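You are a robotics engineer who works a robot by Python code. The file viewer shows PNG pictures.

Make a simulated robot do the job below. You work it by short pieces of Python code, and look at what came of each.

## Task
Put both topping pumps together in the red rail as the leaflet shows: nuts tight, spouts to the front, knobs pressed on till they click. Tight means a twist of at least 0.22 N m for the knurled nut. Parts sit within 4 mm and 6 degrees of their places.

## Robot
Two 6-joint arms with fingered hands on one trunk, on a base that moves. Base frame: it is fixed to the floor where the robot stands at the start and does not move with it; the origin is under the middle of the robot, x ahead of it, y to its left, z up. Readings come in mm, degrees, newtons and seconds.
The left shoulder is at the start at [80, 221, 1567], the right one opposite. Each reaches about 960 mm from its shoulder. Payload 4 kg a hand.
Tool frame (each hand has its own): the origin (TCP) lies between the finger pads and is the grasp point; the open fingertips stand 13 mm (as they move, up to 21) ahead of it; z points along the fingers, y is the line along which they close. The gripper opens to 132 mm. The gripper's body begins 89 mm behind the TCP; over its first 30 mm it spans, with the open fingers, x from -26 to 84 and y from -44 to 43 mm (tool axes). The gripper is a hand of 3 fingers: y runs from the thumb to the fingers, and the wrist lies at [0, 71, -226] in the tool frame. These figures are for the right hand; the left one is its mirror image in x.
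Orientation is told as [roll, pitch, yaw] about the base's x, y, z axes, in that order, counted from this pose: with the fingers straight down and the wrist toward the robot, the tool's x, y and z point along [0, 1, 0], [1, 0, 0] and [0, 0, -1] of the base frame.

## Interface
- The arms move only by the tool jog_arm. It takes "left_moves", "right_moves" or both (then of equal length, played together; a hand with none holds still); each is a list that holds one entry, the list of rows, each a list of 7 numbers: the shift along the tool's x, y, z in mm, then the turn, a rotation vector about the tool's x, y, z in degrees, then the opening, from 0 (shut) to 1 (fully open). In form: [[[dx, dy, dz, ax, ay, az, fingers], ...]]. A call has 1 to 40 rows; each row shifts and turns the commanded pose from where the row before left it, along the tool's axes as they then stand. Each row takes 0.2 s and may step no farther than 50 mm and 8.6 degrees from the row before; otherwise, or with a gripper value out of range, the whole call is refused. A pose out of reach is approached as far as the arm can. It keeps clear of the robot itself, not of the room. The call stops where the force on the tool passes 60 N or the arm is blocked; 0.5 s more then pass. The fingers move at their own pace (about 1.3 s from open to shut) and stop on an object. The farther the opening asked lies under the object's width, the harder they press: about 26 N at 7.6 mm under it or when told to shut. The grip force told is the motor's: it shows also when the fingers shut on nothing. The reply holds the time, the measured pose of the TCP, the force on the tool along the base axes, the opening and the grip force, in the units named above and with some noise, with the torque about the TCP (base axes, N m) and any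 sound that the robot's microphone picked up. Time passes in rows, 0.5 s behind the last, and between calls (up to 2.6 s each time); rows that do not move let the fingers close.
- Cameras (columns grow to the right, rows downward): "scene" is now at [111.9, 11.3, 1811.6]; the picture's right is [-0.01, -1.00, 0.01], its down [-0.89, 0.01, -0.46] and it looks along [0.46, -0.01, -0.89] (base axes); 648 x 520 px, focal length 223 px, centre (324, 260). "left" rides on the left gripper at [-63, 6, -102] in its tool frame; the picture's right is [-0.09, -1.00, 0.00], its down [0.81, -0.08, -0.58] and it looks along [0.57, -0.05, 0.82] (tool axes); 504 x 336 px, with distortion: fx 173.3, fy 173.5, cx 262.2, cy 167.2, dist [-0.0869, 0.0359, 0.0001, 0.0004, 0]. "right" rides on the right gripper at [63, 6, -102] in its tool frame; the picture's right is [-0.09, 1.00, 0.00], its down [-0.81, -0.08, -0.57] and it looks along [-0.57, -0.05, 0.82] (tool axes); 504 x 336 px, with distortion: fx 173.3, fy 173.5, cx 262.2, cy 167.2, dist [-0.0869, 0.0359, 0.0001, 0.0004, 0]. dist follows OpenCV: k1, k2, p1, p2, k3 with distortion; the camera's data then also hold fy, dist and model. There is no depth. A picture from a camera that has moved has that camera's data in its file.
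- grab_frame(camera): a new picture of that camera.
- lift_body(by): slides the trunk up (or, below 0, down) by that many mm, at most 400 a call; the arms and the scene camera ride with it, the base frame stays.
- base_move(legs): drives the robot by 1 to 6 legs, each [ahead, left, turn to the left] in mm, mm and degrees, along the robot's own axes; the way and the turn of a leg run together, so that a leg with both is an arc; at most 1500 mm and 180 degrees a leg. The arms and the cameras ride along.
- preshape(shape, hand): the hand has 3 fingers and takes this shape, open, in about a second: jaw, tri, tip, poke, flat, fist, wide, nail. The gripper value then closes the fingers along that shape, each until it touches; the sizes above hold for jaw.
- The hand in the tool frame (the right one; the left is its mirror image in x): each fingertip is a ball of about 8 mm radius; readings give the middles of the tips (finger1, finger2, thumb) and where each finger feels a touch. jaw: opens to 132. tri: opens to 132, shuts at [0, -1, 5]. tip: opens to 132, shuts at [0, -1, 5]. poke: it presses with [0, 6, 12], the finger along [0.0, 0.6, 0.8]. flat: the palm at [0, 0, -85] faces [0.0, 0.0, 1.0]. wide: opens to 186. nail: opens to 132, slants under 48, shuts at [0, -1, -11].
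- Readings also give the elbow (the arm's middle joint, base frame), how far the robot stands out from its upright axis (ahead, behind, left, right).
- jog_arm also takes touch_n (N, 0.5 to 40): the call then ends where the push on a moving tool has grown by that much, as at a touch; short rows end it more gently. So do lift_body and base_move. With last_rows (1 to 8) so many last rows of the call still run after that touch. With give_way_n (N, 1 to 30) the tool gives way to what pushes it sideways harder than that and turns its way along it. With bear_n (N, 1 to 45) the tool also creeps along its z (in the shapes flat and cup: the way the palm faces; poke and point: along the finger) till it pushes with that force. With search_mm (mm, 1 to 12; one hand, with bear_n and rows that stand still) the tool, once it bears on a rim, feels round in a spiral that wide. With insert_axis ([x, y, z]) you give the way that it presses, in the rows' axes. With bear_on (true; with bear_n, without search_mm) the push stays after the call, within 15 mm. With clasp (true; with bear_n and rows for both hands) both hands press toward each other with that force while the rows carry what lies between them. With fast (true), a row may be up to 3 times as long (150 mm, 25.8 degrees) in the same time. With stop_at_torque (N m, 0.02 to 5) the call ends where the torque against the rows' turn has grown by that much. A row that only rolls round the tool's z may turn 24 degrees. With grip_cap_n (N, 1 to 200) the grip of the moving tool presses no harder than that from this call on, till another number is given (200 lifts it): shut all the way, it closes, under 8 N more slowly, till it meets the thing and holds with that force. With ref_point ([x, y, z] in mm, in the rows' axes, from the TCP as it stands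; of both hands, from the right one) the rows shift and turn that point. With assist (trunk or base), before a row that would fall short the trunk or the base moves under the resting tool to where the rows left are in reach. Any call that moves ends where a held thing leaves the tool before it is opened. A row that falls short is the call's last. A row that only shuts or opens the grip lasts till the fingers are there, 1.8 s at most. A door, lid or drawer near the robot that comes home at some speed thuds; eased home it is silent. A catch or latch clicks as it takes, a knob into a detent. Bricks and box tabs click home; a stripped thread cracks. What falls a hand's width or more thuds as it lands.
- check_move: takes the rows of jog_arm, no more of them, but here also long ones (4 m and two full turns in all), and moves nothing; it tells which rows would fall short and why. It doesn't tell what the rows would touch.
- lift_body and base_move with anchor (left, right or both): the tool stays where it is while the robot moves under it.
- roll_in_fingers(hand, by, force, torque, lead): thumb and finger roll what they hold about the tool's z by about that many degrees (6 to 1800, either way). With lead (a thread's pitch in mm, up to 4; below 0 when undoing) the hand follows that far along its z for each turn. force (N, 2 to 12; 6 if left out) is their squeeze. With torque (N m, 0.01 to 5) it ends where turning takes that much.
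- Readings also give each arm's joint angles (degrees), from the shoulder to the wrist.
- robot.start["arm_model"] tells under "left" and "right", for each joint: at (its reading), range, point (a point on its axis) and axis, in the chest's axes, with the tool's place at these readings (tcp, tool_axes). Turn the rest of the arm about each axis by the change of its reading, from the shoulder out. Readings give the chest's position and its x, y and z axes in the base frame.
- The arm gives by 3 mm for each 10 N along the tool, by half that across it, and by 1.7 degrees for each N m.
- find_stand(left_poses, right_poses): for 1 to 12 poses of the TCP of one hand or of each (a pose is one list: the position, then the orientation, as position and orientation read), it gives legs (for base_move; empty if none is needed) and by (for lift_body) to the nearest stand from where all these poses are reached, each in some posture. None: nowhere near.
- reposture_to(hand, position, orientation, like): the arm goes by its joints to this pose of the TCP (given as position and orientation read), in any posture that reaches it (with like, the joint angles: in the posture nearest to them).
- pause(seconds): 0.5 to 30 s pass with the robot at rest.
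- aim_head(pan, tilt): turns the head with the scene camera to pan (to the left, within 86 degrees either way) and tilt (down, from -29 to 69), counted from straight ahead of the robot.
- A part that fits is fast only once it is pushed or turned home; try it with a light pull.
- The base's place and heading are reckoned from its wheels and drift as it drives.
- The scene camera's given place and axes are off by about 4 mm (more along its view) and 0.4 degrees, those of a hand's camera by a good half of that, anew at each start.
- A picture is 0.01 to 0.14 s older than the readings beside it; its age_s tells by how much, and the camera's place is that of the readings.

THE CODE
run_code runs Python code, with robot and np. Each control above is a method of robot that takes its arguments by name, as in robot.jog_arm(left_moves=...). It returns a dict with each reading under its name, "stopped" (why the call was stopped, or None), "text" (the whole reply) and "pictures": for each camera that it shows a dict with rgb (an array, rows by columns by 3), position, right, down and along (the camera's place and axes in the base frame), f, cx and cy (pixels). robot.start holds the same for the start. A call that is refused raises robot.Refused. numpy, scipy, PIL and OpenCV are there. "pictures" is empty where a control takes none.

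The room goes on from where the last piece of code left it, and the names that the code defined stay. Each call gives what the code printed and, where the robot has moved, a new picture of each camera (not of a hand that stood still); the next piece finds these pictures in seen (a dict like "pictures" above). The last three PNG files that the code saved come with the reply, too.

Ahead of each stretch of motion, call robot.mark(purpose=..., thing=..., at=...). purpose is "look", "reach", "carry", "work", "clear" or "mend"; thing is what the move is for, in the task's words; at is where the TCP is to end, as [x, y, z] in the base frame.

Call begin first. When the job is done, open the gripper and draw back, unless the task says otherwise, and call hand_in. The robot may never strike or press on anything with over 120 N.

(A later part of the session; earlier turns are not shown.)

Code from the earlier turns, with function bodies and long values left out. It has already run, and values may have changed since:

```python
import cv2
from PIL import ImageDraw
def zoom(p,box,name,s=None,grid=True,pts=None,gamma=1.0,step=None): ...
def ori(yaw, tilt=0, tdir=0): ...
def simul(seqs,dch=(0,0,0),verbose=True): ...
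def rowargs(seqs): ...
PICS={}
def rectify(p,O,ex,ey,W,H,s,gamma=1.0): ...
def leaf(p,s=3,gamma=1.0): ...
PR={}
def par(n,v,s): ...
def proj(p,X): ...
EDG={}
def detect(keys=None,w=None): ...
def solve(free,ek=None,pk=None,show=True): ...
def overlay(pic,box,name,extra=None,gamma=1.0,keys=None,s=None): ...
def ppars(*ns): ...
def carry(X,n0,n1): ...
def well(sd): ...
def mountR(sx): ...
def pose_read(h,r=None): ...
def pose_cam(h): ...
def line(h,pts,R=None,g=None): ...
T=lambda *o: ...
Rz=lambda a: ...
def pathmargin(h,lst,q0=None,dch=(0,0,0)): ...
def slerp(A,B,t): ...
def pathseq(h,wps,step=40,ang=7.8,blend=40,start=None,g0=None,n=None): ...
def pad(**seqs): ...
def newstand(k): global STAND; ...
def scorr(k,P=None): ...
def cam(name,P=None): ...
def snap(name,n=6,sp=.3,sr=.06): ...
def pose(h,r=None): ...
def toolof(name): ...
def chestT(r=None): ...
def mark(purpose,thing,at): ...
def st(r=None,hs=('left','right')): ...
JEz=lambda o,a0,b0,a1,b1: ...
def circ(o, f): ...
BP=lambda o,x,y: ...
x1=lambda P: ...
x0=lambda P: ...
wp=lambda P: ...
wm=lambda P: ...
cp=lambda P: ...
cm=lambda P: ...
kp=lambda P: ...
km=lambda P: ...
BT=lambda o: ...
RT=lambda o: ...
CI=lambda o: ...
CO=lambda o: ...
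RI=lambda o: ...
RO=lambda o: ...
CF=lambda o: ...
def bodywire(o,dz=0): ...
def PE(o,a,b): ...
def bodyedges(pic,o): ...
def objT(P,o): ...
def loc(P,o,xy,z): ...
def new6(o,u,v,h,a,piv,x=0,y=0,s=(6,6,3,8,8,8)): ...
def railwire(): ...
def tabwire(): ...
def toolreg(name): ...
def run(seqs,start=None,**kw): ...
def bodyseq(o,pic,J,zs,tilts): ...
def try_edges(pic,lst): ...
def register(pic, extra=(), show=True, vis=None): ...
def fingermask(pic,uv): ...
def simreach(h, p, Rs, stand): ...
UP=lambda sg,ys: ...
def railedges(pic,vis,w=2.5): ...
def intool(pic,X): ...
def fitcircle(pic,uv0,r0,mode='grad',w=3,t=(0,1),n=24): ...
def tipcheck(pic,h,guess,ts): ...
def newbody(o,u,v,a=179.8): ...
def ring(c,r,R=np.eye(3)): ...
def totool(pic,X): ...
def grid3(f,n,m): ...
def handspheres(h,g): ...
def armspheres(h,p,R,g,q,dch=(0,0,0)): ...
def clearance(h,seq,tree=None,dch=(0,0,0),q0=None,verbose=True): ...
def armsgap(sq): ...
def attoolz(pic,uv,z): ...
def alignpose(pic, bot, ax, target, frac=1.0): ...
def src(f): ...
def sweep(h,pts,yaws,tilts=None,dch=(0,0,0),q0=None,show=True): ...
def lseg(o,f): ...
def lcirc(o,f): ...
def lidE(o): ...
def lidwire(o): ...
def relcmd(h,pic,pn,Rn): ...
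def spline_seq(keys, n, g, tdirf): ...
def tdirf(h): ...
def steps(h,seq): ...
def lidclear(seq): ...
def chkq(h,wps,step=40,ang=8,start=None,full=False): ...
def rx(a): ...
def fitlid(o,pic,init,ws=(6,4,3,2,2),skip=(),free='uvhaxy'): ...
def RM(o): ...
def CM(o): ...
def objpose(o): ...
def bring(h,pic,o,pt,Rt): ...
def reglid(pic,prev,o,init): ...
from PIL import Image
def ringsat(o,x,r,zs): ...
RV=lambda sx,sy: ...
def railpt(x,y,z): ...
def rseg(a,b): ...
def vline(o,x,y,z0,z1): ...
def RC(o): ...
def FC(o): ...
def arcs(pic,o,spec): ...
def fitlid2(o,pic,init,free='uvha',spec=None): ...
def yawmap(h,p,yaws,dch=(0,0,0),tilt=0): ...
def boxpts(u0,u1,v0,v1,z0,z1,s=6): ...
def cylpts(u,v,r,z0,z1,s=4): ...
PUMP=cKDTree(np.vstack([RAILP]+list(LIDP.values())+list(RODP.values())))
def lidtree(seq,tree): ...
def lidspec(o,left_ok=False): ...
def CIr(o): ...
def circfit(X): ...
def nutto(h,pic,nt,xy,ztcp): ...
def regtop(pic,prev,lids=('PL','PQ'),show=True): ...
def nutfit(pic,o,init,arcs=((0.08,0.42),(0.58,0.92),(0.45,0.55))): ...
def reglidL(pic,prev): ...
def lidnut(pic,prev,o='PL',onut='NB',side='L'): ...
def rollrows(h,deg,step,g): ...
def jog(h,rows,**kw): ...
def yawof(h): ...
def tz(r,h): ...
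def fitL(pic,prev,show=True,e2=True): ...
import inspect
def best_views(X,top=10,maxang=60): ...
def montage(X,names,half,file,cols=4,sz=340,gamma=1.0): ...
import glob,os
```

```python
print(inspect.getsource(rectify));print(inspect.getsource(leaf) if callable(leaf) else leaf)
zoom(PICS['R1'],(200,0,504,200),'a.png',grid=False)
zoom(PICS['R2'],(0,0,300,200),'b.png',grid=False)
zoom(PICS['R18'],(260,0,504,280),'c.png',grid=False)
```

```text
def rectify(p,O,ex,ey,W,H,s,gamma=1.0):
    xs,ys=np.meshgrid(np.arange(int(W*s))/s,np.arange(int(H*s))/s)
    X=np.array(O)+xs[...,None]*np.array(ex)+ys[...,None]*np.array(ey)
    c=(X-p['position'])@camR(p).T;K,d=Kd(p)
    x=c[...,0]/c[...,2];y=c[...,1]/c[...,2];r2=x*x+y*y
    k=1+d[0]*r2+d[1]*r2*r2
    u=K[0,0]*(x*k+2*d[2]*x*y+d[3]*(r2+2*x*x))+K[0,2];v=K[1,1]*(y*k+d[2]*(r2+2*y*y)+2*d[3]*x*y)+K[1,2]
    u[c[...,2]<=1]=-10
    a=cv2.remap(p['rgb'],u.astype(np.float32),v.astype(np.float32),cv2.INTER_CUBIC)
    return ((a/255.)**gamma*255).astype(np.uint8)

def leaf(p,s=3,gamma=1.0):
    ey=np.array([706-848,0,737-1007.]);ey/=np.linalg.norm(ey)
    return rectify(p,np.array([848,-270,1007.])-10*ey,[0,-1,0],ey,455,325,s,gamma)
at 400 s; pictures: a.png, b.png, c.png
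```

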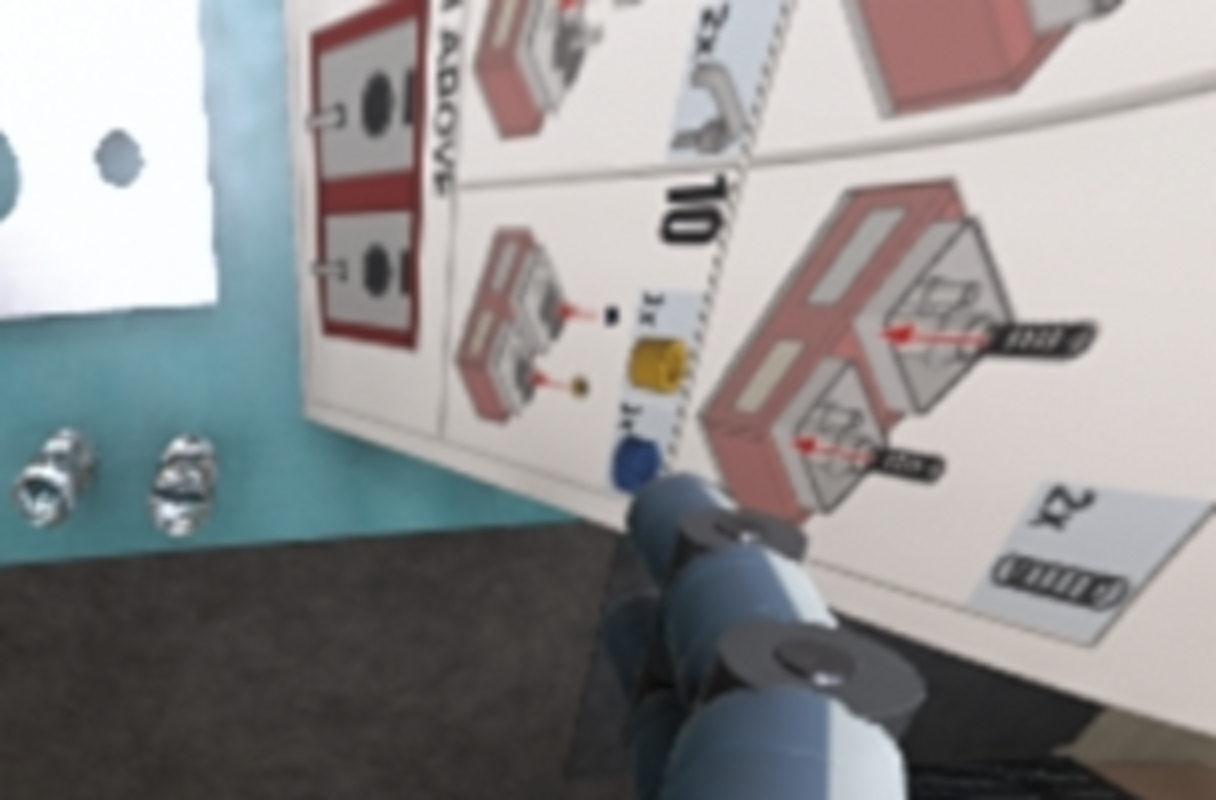

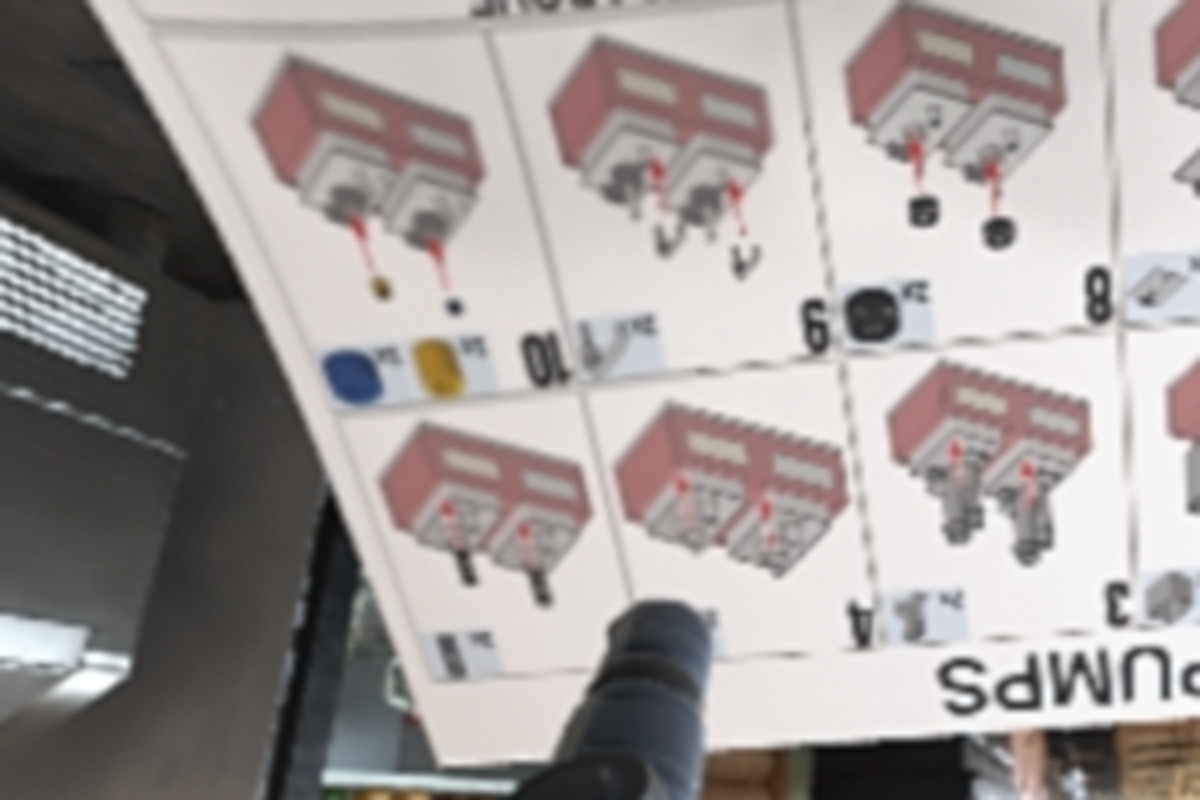

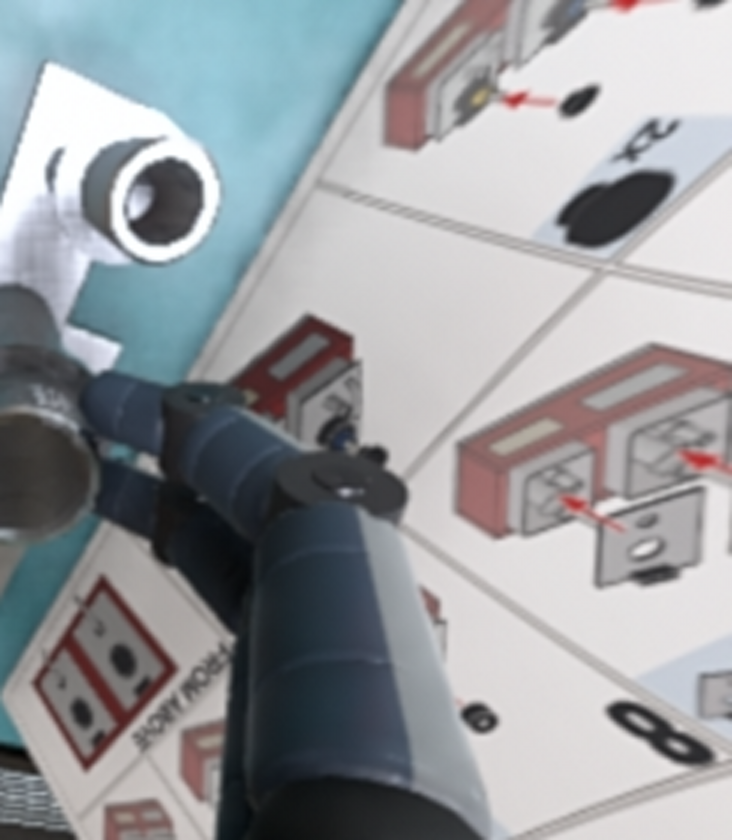

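```python
def sil(o,pic,f,side):
    # silhouette line of a straight tube; f(P)->(A,B,r) in the object's frame
    def fn(P,t):
        A,B,r=f(P);t=np.atleast_1d(t)
        AB=np.array([A,B],float);W_=loc(P,o,AB[:,:2],AB[:,2]);c=cam(pic,P)['position']
        a=(W_[1]-W_[0]);a/=np.linalg.norm(a);d=W_[0]-c;d-=a*(d@a);D=np.linalg.norm(d);d/=D;n=np.cross(a,d)
        s_=r/D;off=side*n*r*np.sqrt(1-s_*s_)-d*r*s_
        return W_[0]+(W_[1]-W_[0])*t[:,None]+off
    return fn
for k,v,s in (('sp_zc',16,4),('sp_rc',8.5,1.5),('sp_rt',6,1),('sp_z1',32,8),('sp_z2',42,8),('sp_x2',62,10),('sp_x3',66,10),('sp_z3',20,10)): par(k.replace('_',''),v,s)
SPF={'col':lambda P:((0,0,0),(0,0,P['spzc']),P['sprc']),
     'up':lambda P:((0,0,P['spzc']),(0,0,P['spz1']),P['sprt']),
     'arm':lambda P:((0,0,P['spz1']),(P['spx2'],0,P['spz2']),P['sprt']),
     'noz':lambda P:((P['spx2'],0,P['spz2']),(P['spx3'],0,P['spz3']),P['sprt'])}
def spwire(o,pic):
    t=np.linspace(0,1,8)
    return [sil(o,pic,f,s)(PR,t) for f in SPF.values() for s in (1,-1)]+[lcirc(o,lambda P:(0,0,z_,P['sprc']))(PR,np.linspace(0,1,30)) for z_ in (0,PR['spzc'])]
new6('SL',858,100,767,180,0,s=(6,6,2,15,.01,.01));new6('SR',858,-135,767,180,0,s=(6,6,2,15,.01,.01))
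def montage2(X,names,half,file,wire,cols=3,sz=460,gamma=1.0,keys=()):
    ims=[]
    for n in names:
        c=cam(n);uv=proj(c,X)[0];z=(np.array(X)-c['position'])@c['along'];r=half*c['f']/z;k=sz/(2*r)
        M=np.array([[k,0,sz/2-uv[0]*k],[0,k,sz/2-uv[1]*k]])
        a=cv2.warpAffine(c['rgb'].astype(np.float32),M,(sz,sz),flags=cv2.INTER_CUBIC)
        a=(np.clip(a/255,0,1)**gamma*255).astype(np.uint8);im=Image.fromarray(a);d=ImageDraw.Draw(im);d.text((3,3),n,fill=(255,0,0))
        f=lambda U:[tuple(M[:,:2]@u+M[:,2]) for u in U]
        for W_ in wire(n): d.line(f(proj(c,W_)),fill=(255,0,255))
        for kk_ in keys:
            e=EDG[kk_]
            if e['pic']==n and e['uv'] is not None:
                for (x,y),o in zip(f(e['uv']),e['ok']): d.ellipse([x-1.5,y-1.5,x+1.5,y+1.5],fill=(0,255,0) if o else (255,0,0))
        ims.append(np.array(im))
    while len(ims)%cols: ims.append(np.zeros_like(ims[0]))
    Image.fromarray(np.vstack([np.hstack(ims[i:i+cols]) for i in range(0,len(ims),cols)])).save(file)
montage2((830,100,795),['L24','L26','L49','L48','L38','L23'],60,'a.png',lambda n:spwire('SL',n))
montage2((830,-135,795),['L30','L26','L24','R41','L32','R40'],60,'b.png',lambda n:spwire('SR',n))
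```

```text
at 400 s; pictures: a.png, b.png
```

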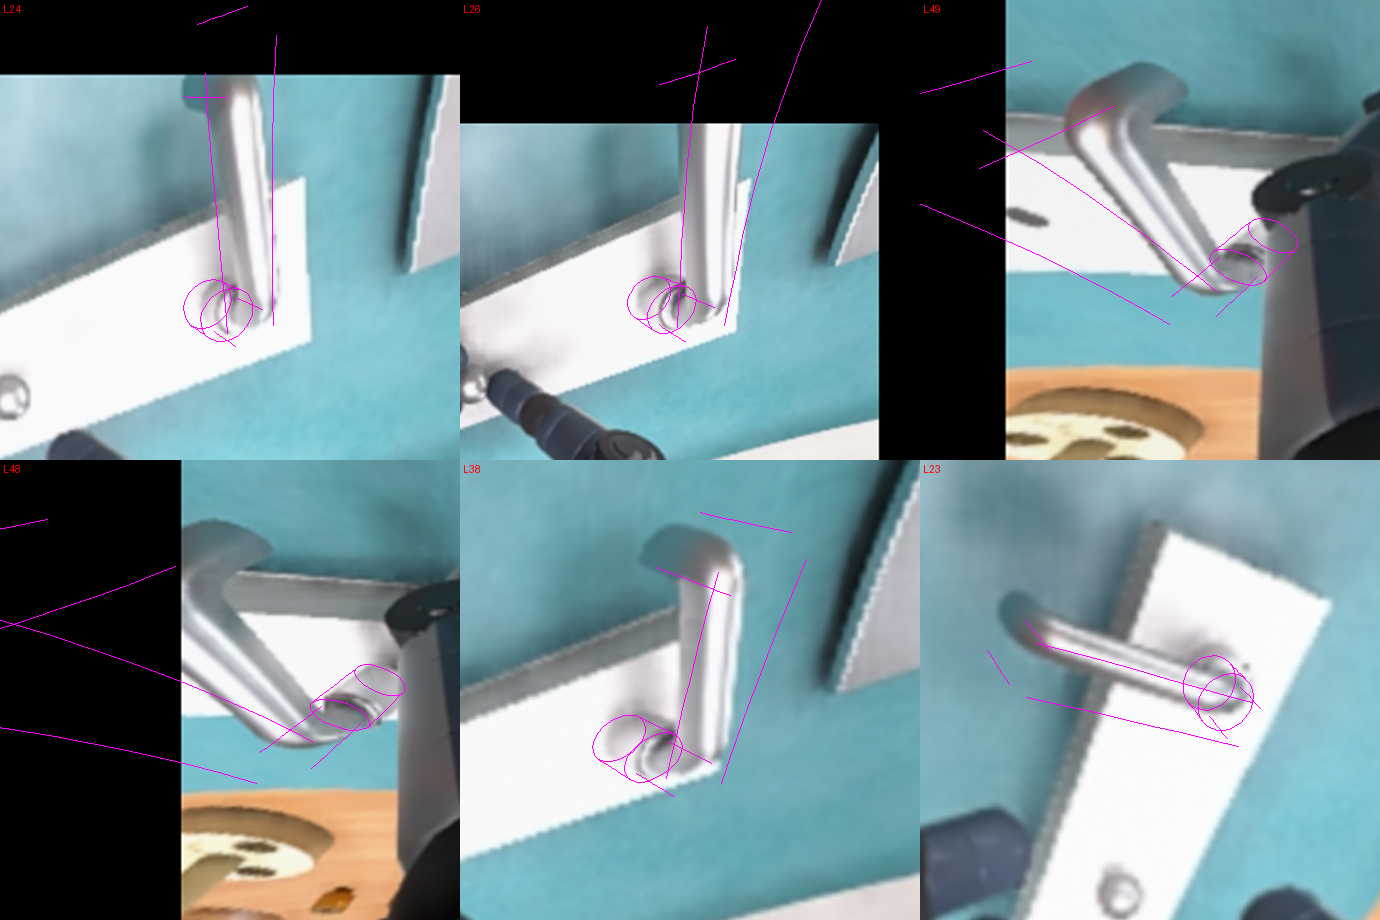

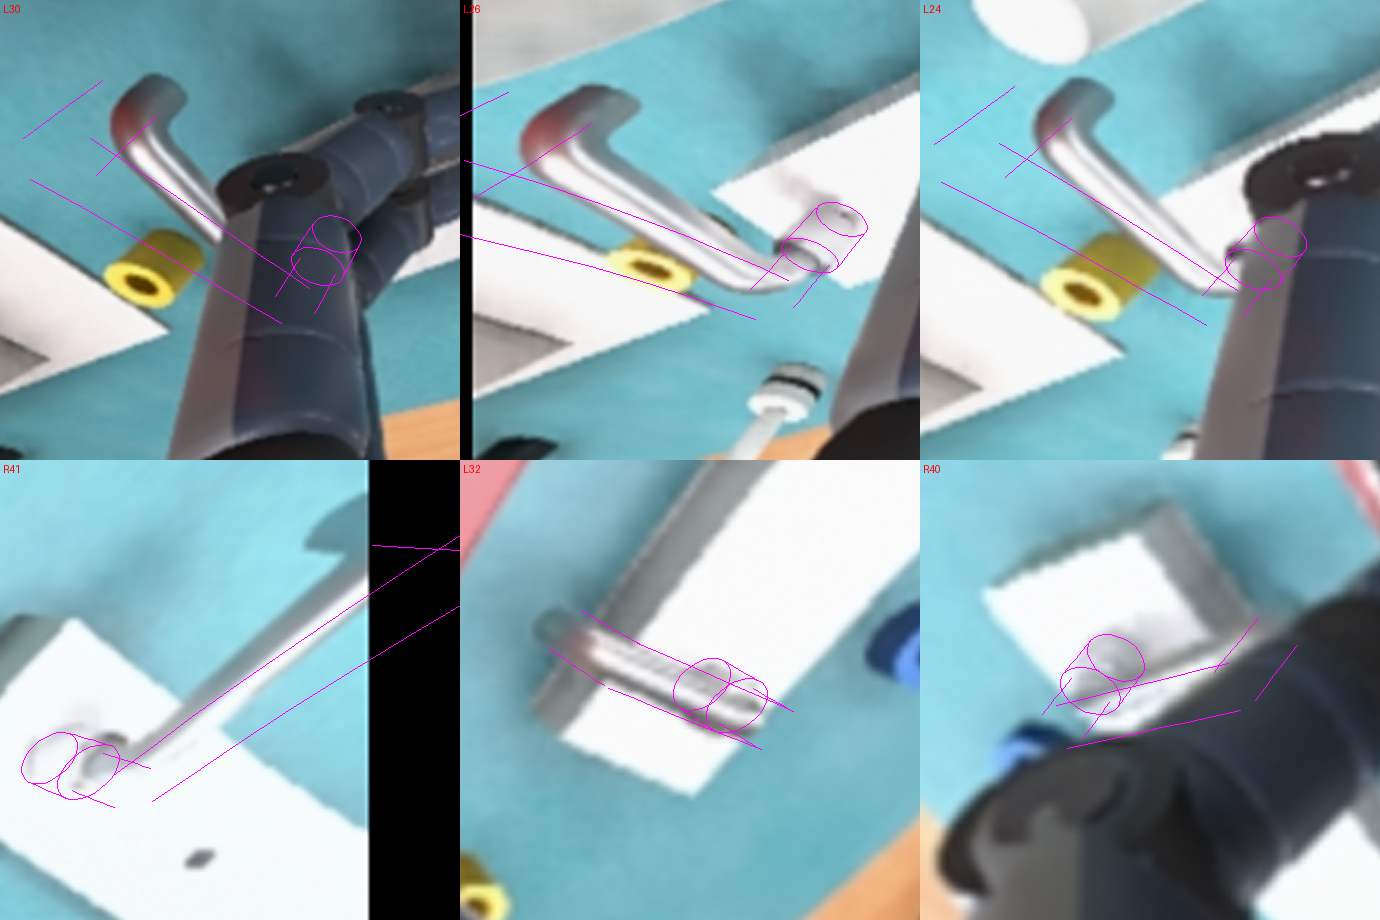

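```python
for k,v,s in (('spzc',15,4),('sprc',8,1.5),('sprt',5.5,1),('spz1',30,8),('spz2',28,8),('spx2',60,10),('spx3',61,10),('spz3',12,10)): par(k,v,s)
PR['SLv']=102;PR['SLu']=857;PR['SRu']=856;PR['SRv']=-135
montage2((830,100,795),['L24','L26','L49','L48','L38','L23'],60,'a.png',lambda n:spwire('SL',n))
montage2((830,-135,795),['L30','L26','L24','R41','L32','R40'],60,'b.png',lambda n:spwire('SR',n))
```

```text
at 400 s; pictures: a.png, b.png
```

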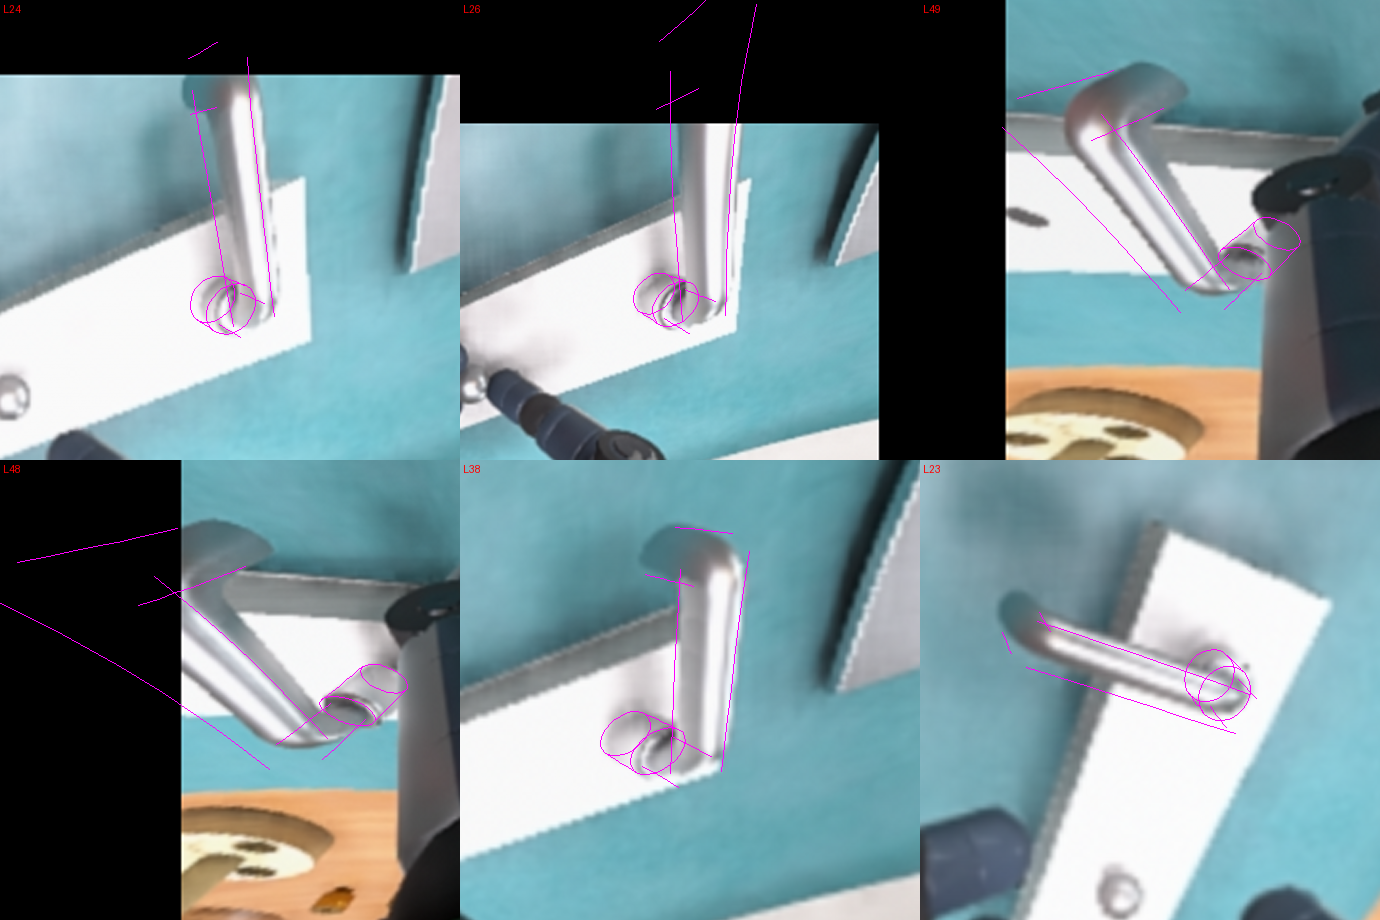

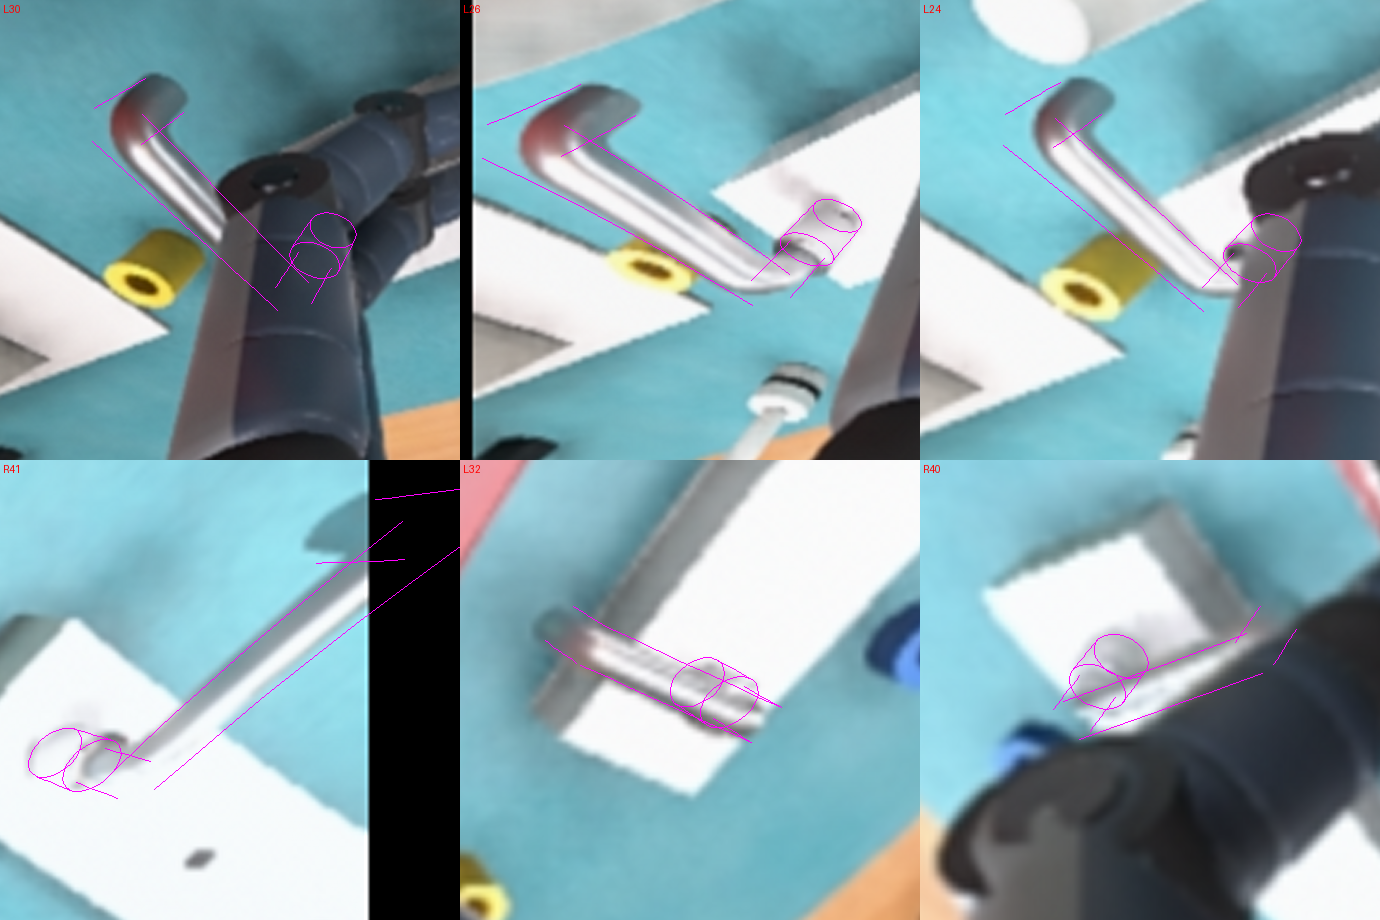

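```python
PR['SLa']=175.;PR['spx2']=57;PR['spz2']=27;PR['spx3']=59.5;PR['spz3']=9;PR['spz1']=31
def spedges(o,pic,spec,w=4):
    return try_edges(pic,[(sil(o,pic,SPF[part],s),t0,t1,n,'grad',w) for part,s,t0,t1,n in spec])
KS=[]
KS+=spedges('SL','L49',[('arm',1,.25,.7,6),('arm',-1,.25,.7,6),('noz',1,.55,.9,3),('noz',-1,.55,.9,3)])
KS+=spedges('SL','L38',[('arm',1,.3,.75,6),('arm',-1,.3,.75,6),('noz',1,.55,.9,3),('noz',-1,.55,.9,3)])
KS+=spedges('SL','L23',[('arm',1,.3,.75,6),('arm',-1,.3,.75,6)])
KS+=spedges('SL','L24',[('arm',1,.3,.75,6),('arm',-1,.3,.75,6)])
KS+=spedges('SR','L26',[('arm',1,.25,.75,6),('arm',-1,.25,.75,6),('noz',1,.55,.9,3),('noz',-1,.55,.9,3),('col',1,.2,.9,4),('col',-1,.2,.9,4)])
KS+=spedges('SR','L24',[('arm',1,.25,.75,6),('arm',-1,.25,.75,6),('noz',1,.55,.9,3),('noz',-1,.55,.9,3)])
KS+=spedges('SR','L32',[('arm',1,.5,.75,4),('arm',-1,.5,.75,4)],w=2)
KS+=spedges('SR','R41',[('arm',1,.35,.7,5),('arm',-1,.35,.7,5)])
KS+=try_edges('L48',[(lcirc('SL',lambda P:(0,0,P['spzc'],P['sprc'])),-.2,.25,6,'grad',3)])
fr=['SLu','SLv','SLa','SRu','SRv','SRa','sprt','spz1','spz2','spx2','spx3','sprc']
for w in (5,3,2):
    detect(KS[:-1],w=w);solve(fr,KS[:-1],[],show=(w==2))
montage2((830,100,795),['L24','L26','L49','L48','L38','L23'],60,'a.png',lambda n:spwire('SL',n),keys=KS)
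montage2((830,-135,795),['L30','L26','L24','R41','L32','R40'],60,'b.png',lambda n:spwire('SR',n),keys=KS)
```

```text
SLu=859.37±0.32  SLv=102.37±0.24  SLa=175.96±0.37  SRu=856.29±0.25  SRv=-135.31±0.57  SRa=181.41±0.98  sprt=5.09±0.04  spz1=29.66±0.30  spz2=25.18±0.26  spx2=58.72±0.54  spx3=61.42±0.33  sprc=8.46±0.17
rms px {'L49_0x': 0.64, 'L49_1x': 0.77, 'L49_2x': 1.04, 'L49_3x': 0.67, 'L38_0x': 0.81, 'L38_1x': 0.69, 'L38_3x': 0.66, 'L23_4x': 1.03, 'L23_5x': 1.08, 'L24_0x': 0.89, 'L24_1x': 0.92, 'L26_1x': 0.89, 'L26_2x': 0.91, 'L26_4x': 0.51, 'L24_3x': 1.26, 'L24_5x': 1.19, 'L32_1x': 0.73, 'R41_0x': 0.57}
at 400 s; pictures: a.png, b.png
```

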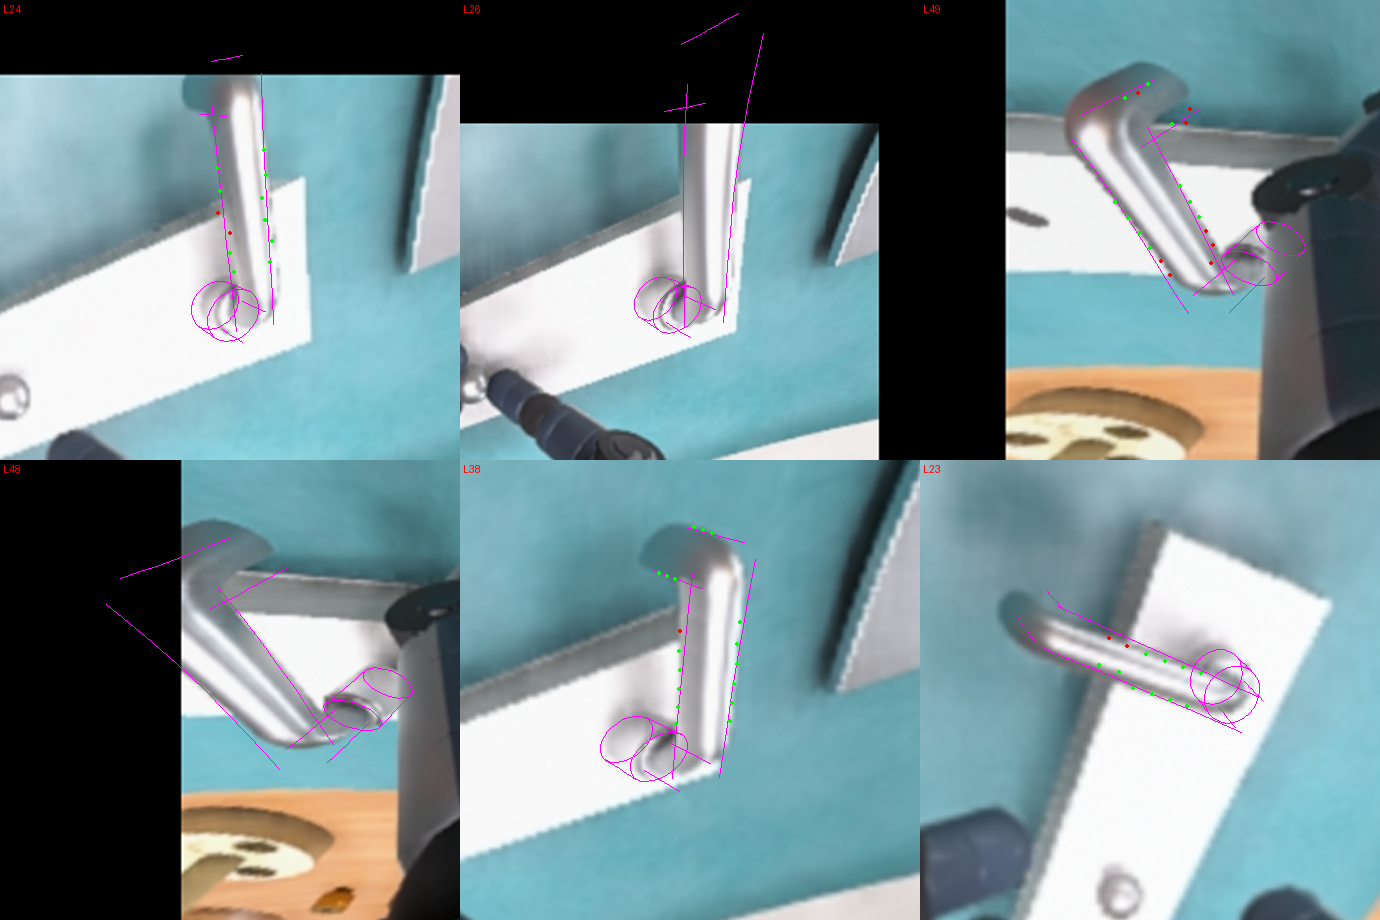

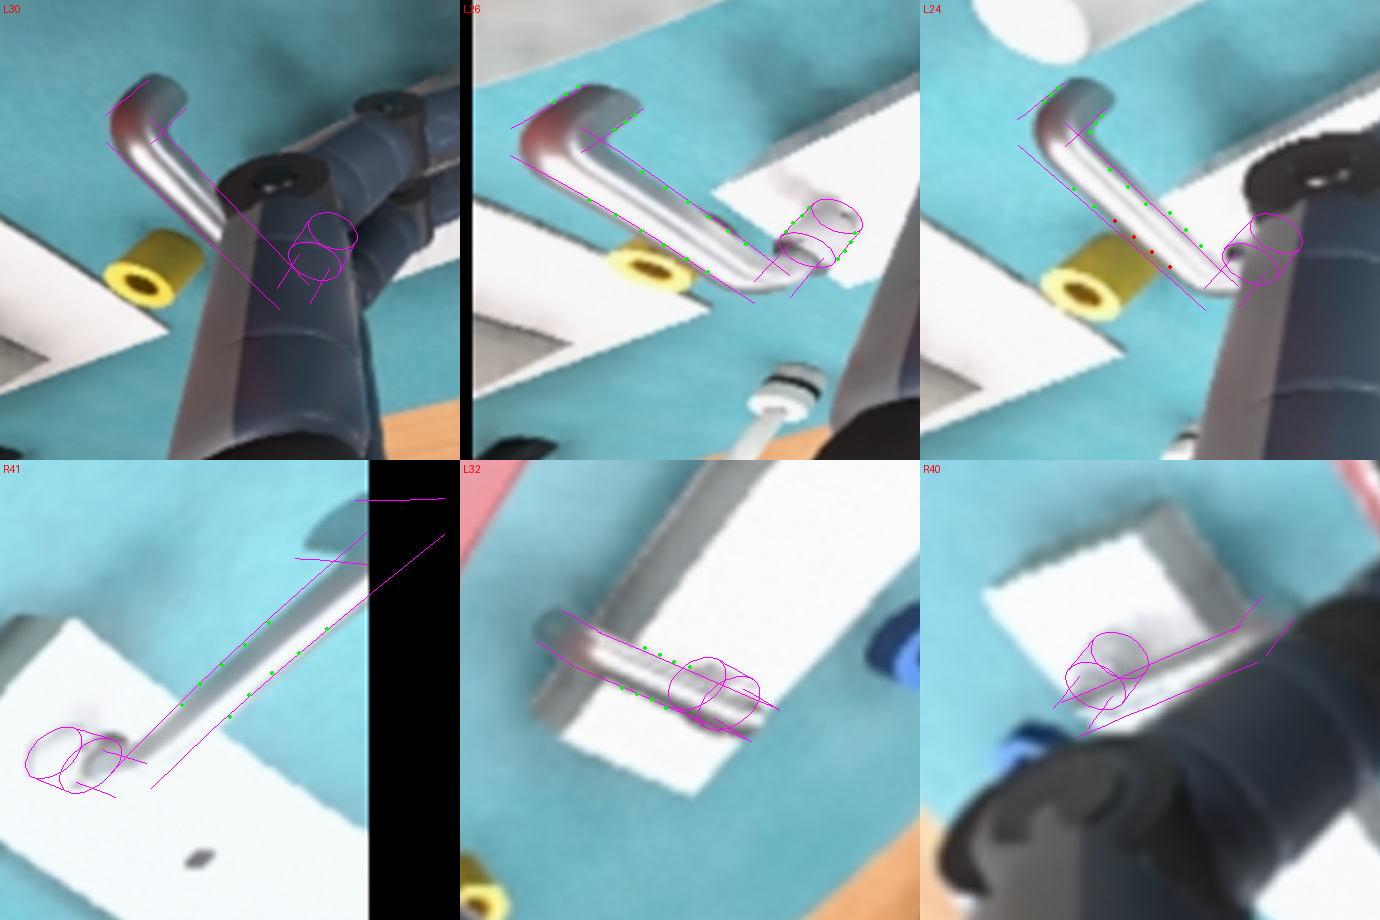

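```python
yawmap('left',(858,102,781),[70,86,100])
yawmap('right',(856,-135,781),[-80,-90,-100])
yawmap('left',(936,-98,757),[60,80,100])
yawmap('right',(846,-234,757),[-60,-80,-100])
pl,Rl=pose('left');pr,Rr=pose('right')
sL=[(pl,Rl,0.45)]+pathseq('left',[(pl+[0,0,90],None,0.45),((760,50,975),ori(84),0.4),((857,102,880),ori(86),0.36),((857,102,835),ori(86),0.36)],step=34,blend=35,g0=0.45)
sR=pathseq('right',[(pr+[3,3,45],None,0),((620,-560,880),ori(-140),0),((670,-330,978),ori(-115),0),((640,-175,980),ori(-90)@rx(-0.8),0)],step=40,blend=50)
sq=pad(left=sL,right=sR)
simul(sq);print(armsgap(sq));clearance('right',sq['right']);clearance('right',sq['right'],PUMP);clearance('left',sq['left'][4:],PUMP)
print(robot.check_move(**rowargs(sq))['text'])
for a,b in zip(sq['left'],sq['right']): print(a[0].round(),b[0].round())
```

```text
(70, [10, 36, 0, 26, 34, -86, 50], 0, 24)
(86, [11, 29, 0, 38, 39, -82, 65], 0, 33)
(100, [11, 25, 0, 46, 42, -76, 77], 0, 39)
(-80, [-17, 36, 0, 27, 44, -65, 77], 0, 25)
(-90, [-17, 31, 0, 36, 44, -61, 88], 0, 34)
(-100, [-18, 28, 0, 41, 42, -56, 98], 0, 39)
(60, [-11, 53, 0, -3, 37, -67, 50], 74, -5)
(80, [-10, 52, 0, -3, 45, -56, 62], 59, -5)
(100, [-11, 51, 0, -3, 52, -44, 74], 44, -5)
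(-60, [-7, 48, 0, -1, 39, -69, 46], 3, -3)
(-80, [-7, 30, 0, 34, 42, -72, 70], 0, 32)
(-100, [-7, 23, 0, 45, 43, -62, 88], 0, 43)
left rows 18 min margin 1.8 at 6 [4, 5, 0, 107, 44, -113, 97] max err 0.0 end [11, 24, 0, 57, 39, -92, 73]
right rows 18 min margin 16.6 at 1 [79, -7, 0, 94, 38, -98, 73] max err 0.0 end [-23, -8, 0, 123, 35, -95, 123]
198.1
right leaflet clearance (117.1, [650.0, -492.0, 914.0], np.float64(12.0)) at row 7 margin 16.6
right leaflet clearance (21.0, [652.0, -183.0, 975.0], np.float64(9.0)) at row 17 margin 16.6
left leaflet clearance (26.8, [688.0, -42.0, 973.0], np.float64(9.0)) at row 0 margin 1.8
every row is in reach
left fingertips at the last pose, as now bent (base frame): [[799.0, 372.0, 831.0], [775.0, 367.0, 830.0], [799.0, 313.0, 833.0]]
right fingertips at the last pose, as now bent (base frame): [[684.0, -10.0, 976.0], [661.0, -17.0, 976.0], [656.0, 43.0, 976.0]]
[660. -33. 889.] [ 456. -668.  783.]
[660. -33. 909.] [ 475. -654.  813.]
[660. -33. 942.] [ 506. -635.  828.]
[669. -26. 972.] [ 536. -615.  842.]
[693.  -6. 978.] [ 567. -595.  856.]
[719.  15. 977.] [ 596. -574.  870.]
[744.  37. 975.] [ 618. -546.  885.]
[770.  54. 964.] [ 630. -512.  900.]
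[792.  67. 943.] [ 638. -477.  915.]
[815.  79. 922.] [ 646. -442.  930.]
[837.  91. 900.] [ 653. -406.  945.]
[853. 100. 873.] [ 661. -371.  960.]
[857. 102. 848.] [ 665. -334.  972.]
[857. 102. 835.] [ 663. -296.  978.]
[857. 102. 835.] [ 656. -257.  979.]
[857. 102. 835.] [ 649. -219.  979.]
[857. 102. 835.] [ 643. -190.  980.]
[857. 102. 835.] [ 640. -175.  980.]
at 400 s; pictures: scene
```

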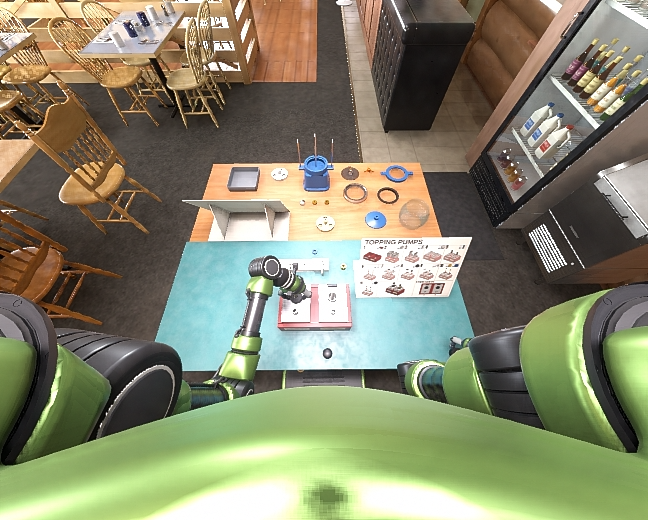

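```python
sR=[(pr,Rr,0.0)]+pathseq('right',[(pr+[3,3,45],None,0),((620,-560,880),ori(-140),0),((670,-330,978),ori(-115),0),((635,-174,978),ori(-90)@rx(-0.8),0)],step=40,blend=50)
sL=[(pl,Rl,0.45)]+pathseq('left',[(pl+[0,0,88],None,0.45),((760,50,968),ori(84),0.4),((857,102,880),ori(86),0.36),((857,102,832),ori(86)@rx(-0.8),0.36)],step=30,blend=30,g0=0.45)
sq=pad(left=sL,right=sR)
simul(sq);clearance('left',sq['left'][4:],PUMP)
t_=robot.check_move(**rowargs(sq))['text'];print(t_[:60])
if 'every row' in t_:
    mark('carry','second knurled nut',(635,-174,978))
    run(sq)
    snap('L80');snap('R80');snap('S80')
    zoom(PICS['R80'],(0,0,504,336),'a.png',s=3)
    zoom(PICS['L80'],(0,0,504,336),'b.png',s=3)
```

```text
left rows 19 min margin 2.5 at 7 [4, 5, 0, 106, 44, -113, 96] max err 0.0 end [10, 24, 0, 57, 38, -92, 73]
right rows 19 min margin 16.6 at 2 [79, -7, 0, 94, 38, -98, 73] max err 0.0 end [-24, -9, 0, 123, 35, -95, 123]
left leaflet clearance (22.5, [675.0, -53.0, 970.0], np.float64(9.0)) at row 0 margin 2.5
every row is in reach
left fingertips at the last pose, as n
left p [856.4 103.8 832.6] rpy [ 0.  -0.4 86. ] F [ 0.2 -0.7  0.1] T [-0.03  0.02  0.01] w 46.8 gf 0.0 q [10, 21, 0, 62, 38, -93, 74] touch None
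right p [ 635.6 -173.3  978.6] rpy [  0.1  -0.9 -90. ] F [-0.6  0.3  0.9] T [-0.03  0.01  0.01] w 42.3 gf 11.8 q [-23, -11, 0, 125, 35, -94, 122] touch [[8.5, 23.1, 4.3], [-10.0, 23.7, 5.0], [-0.7, -24.1, 4.2]]
t 406.0 stopped None chest z 1480.9
at 406 s; pictures: scene, right, left, a.png, b.png
```

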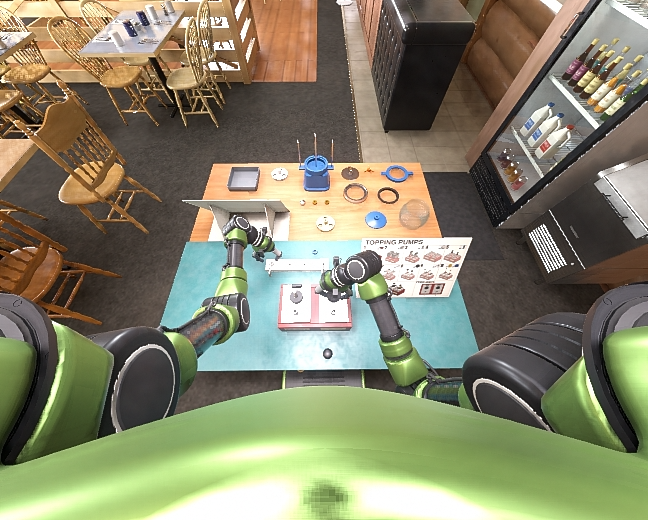

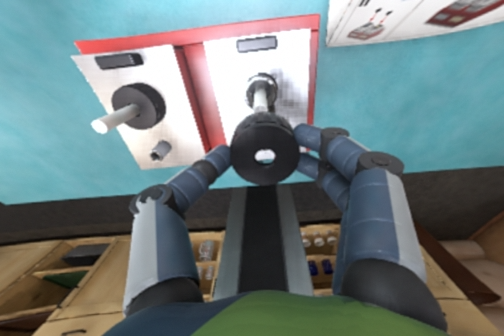

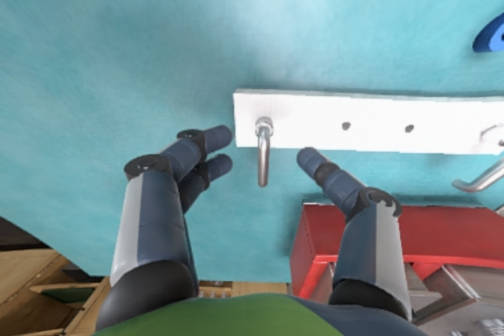

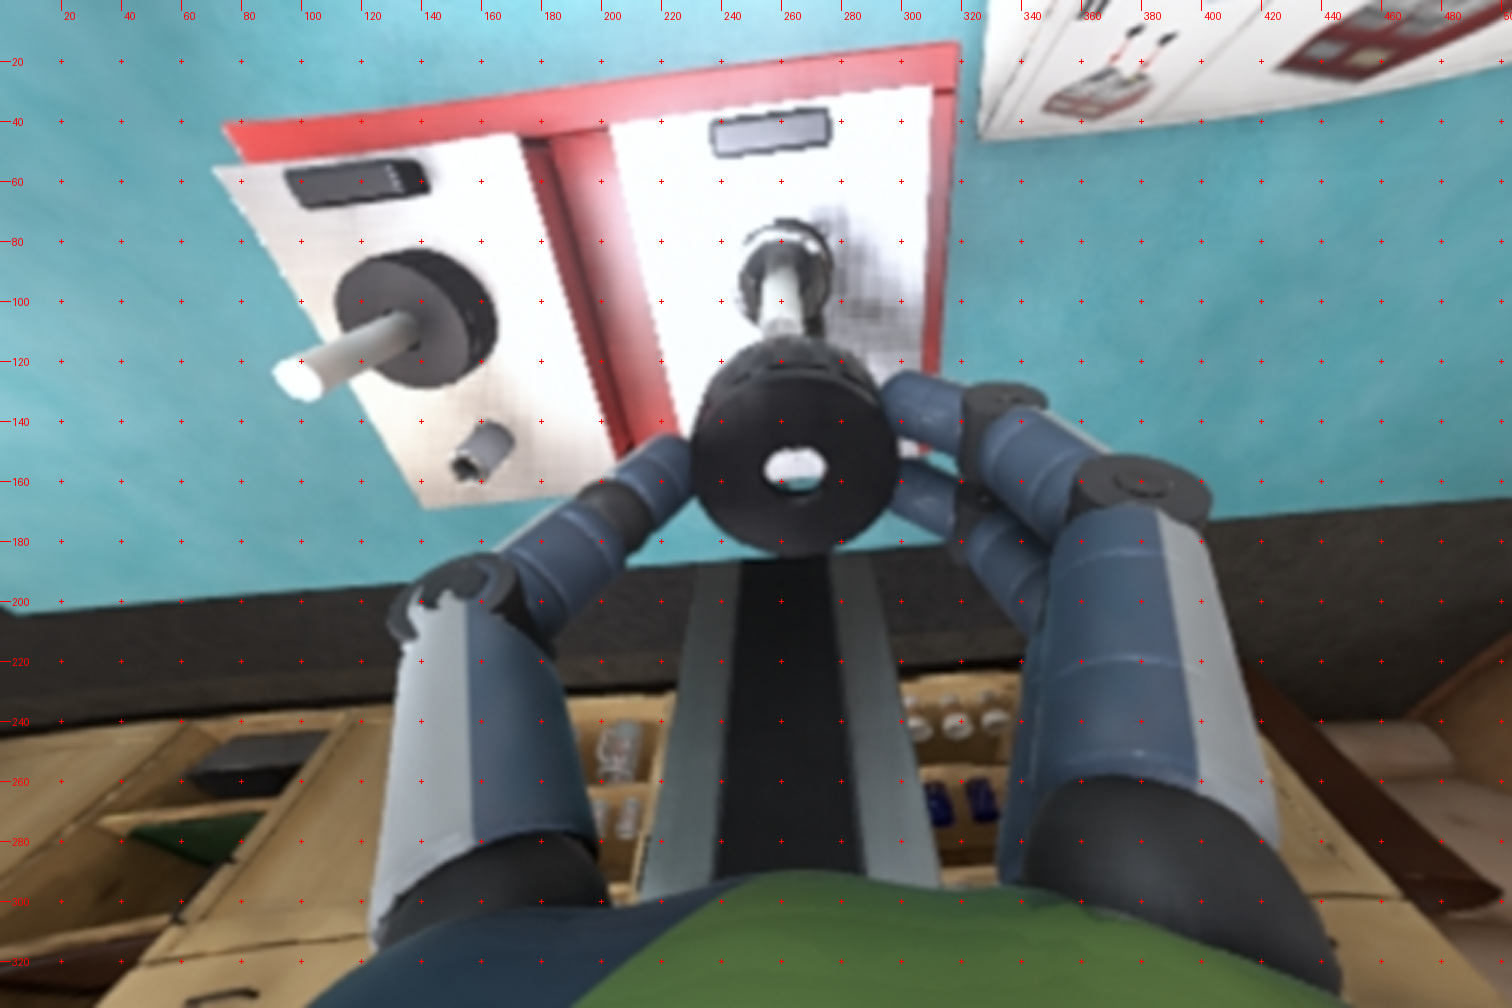

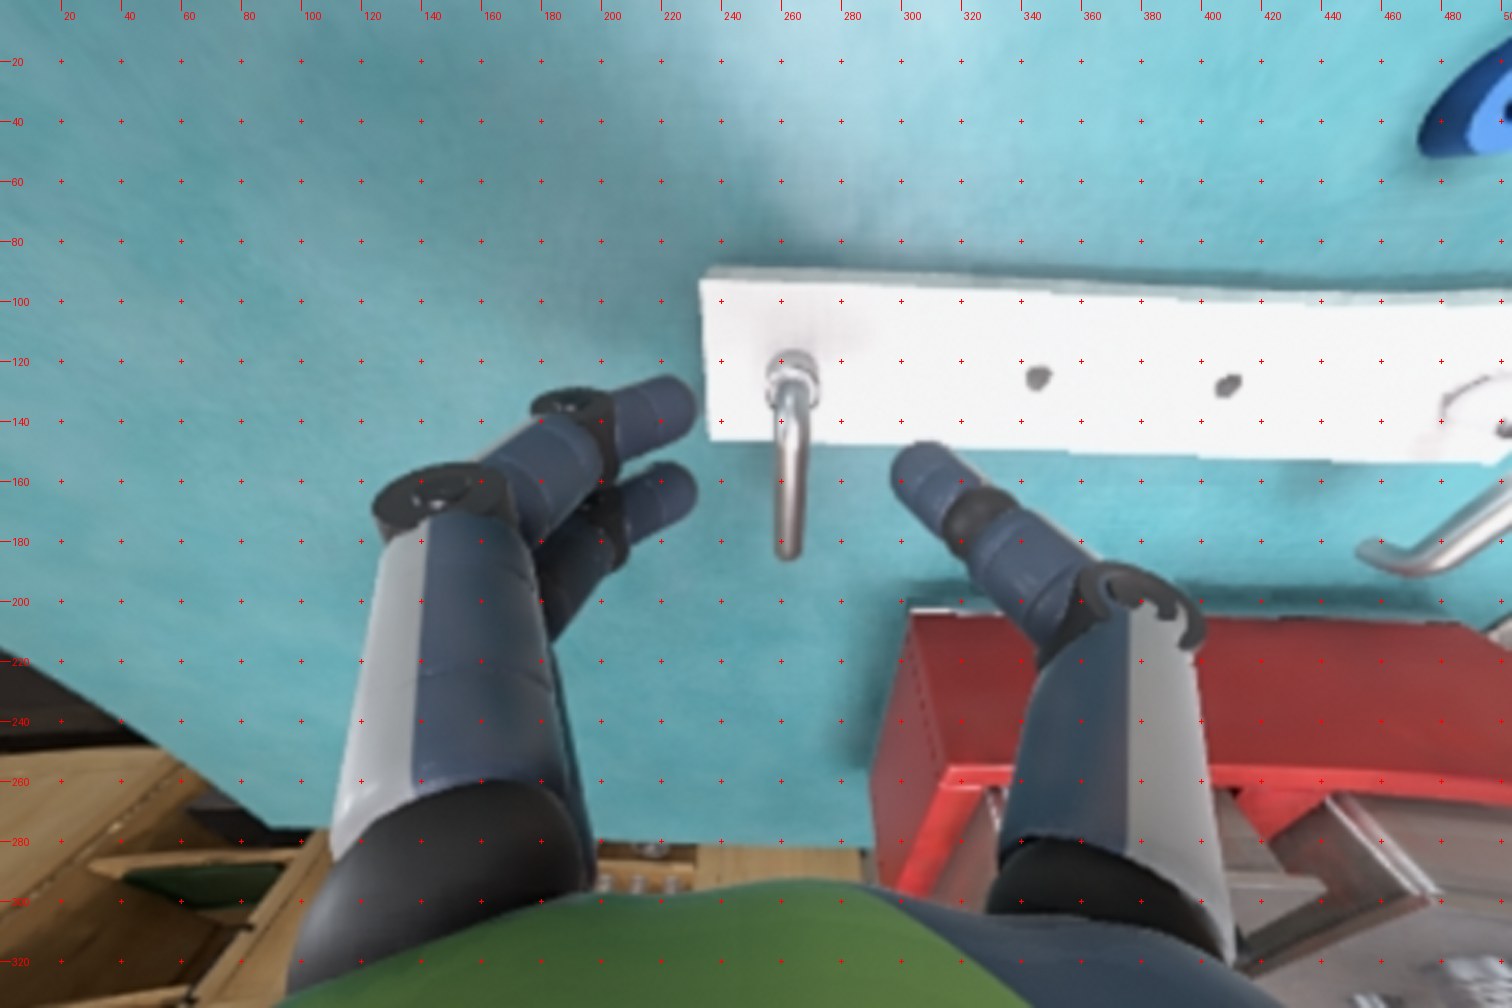

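```python
def regR(pic,prev=None,show=True,lidfree=('PQ',),w0=(5,4,3,2)):
    if prev: regtop(pic,prev)
    else:
        for k in ppars(pic): par(k,0,1.5 if '_t' in k else 0.15)
    E=lidE('PQ');E2=lidE('PL')
    ka=railedges(pic,[(2,.03,.97,20,'teal'),(1,.55,.97,8,'teal')],4)
    kq=try_edges(pic,[(E[0],.03,.25,4,'grad',3),(E[0],.75,.97,4,'grad',3),(E[1],.03,.45,8,'grad',3),(E[3],.55,.97,8,'grad',3)])
    kl=try_edges(pic,[(E2[3],.05,.97,10,'grad',3),(E2[1],.03,.3,4,'grad',3),(E2[1],.7,.97,5,'grad',3),(E2[2],.55,.97,6,'grad',3),(E2[0],.03,.25,4,'grad',3)])
    return ka,kq,kl
ka,kq,kl=regR('R80')
detect(ka+kq+kl,w=4)
overlay('R80',(50,0,350,200),'a.png',keys=ka+kq+kl)
```

```text
at 406 s; pictures: a.png
```

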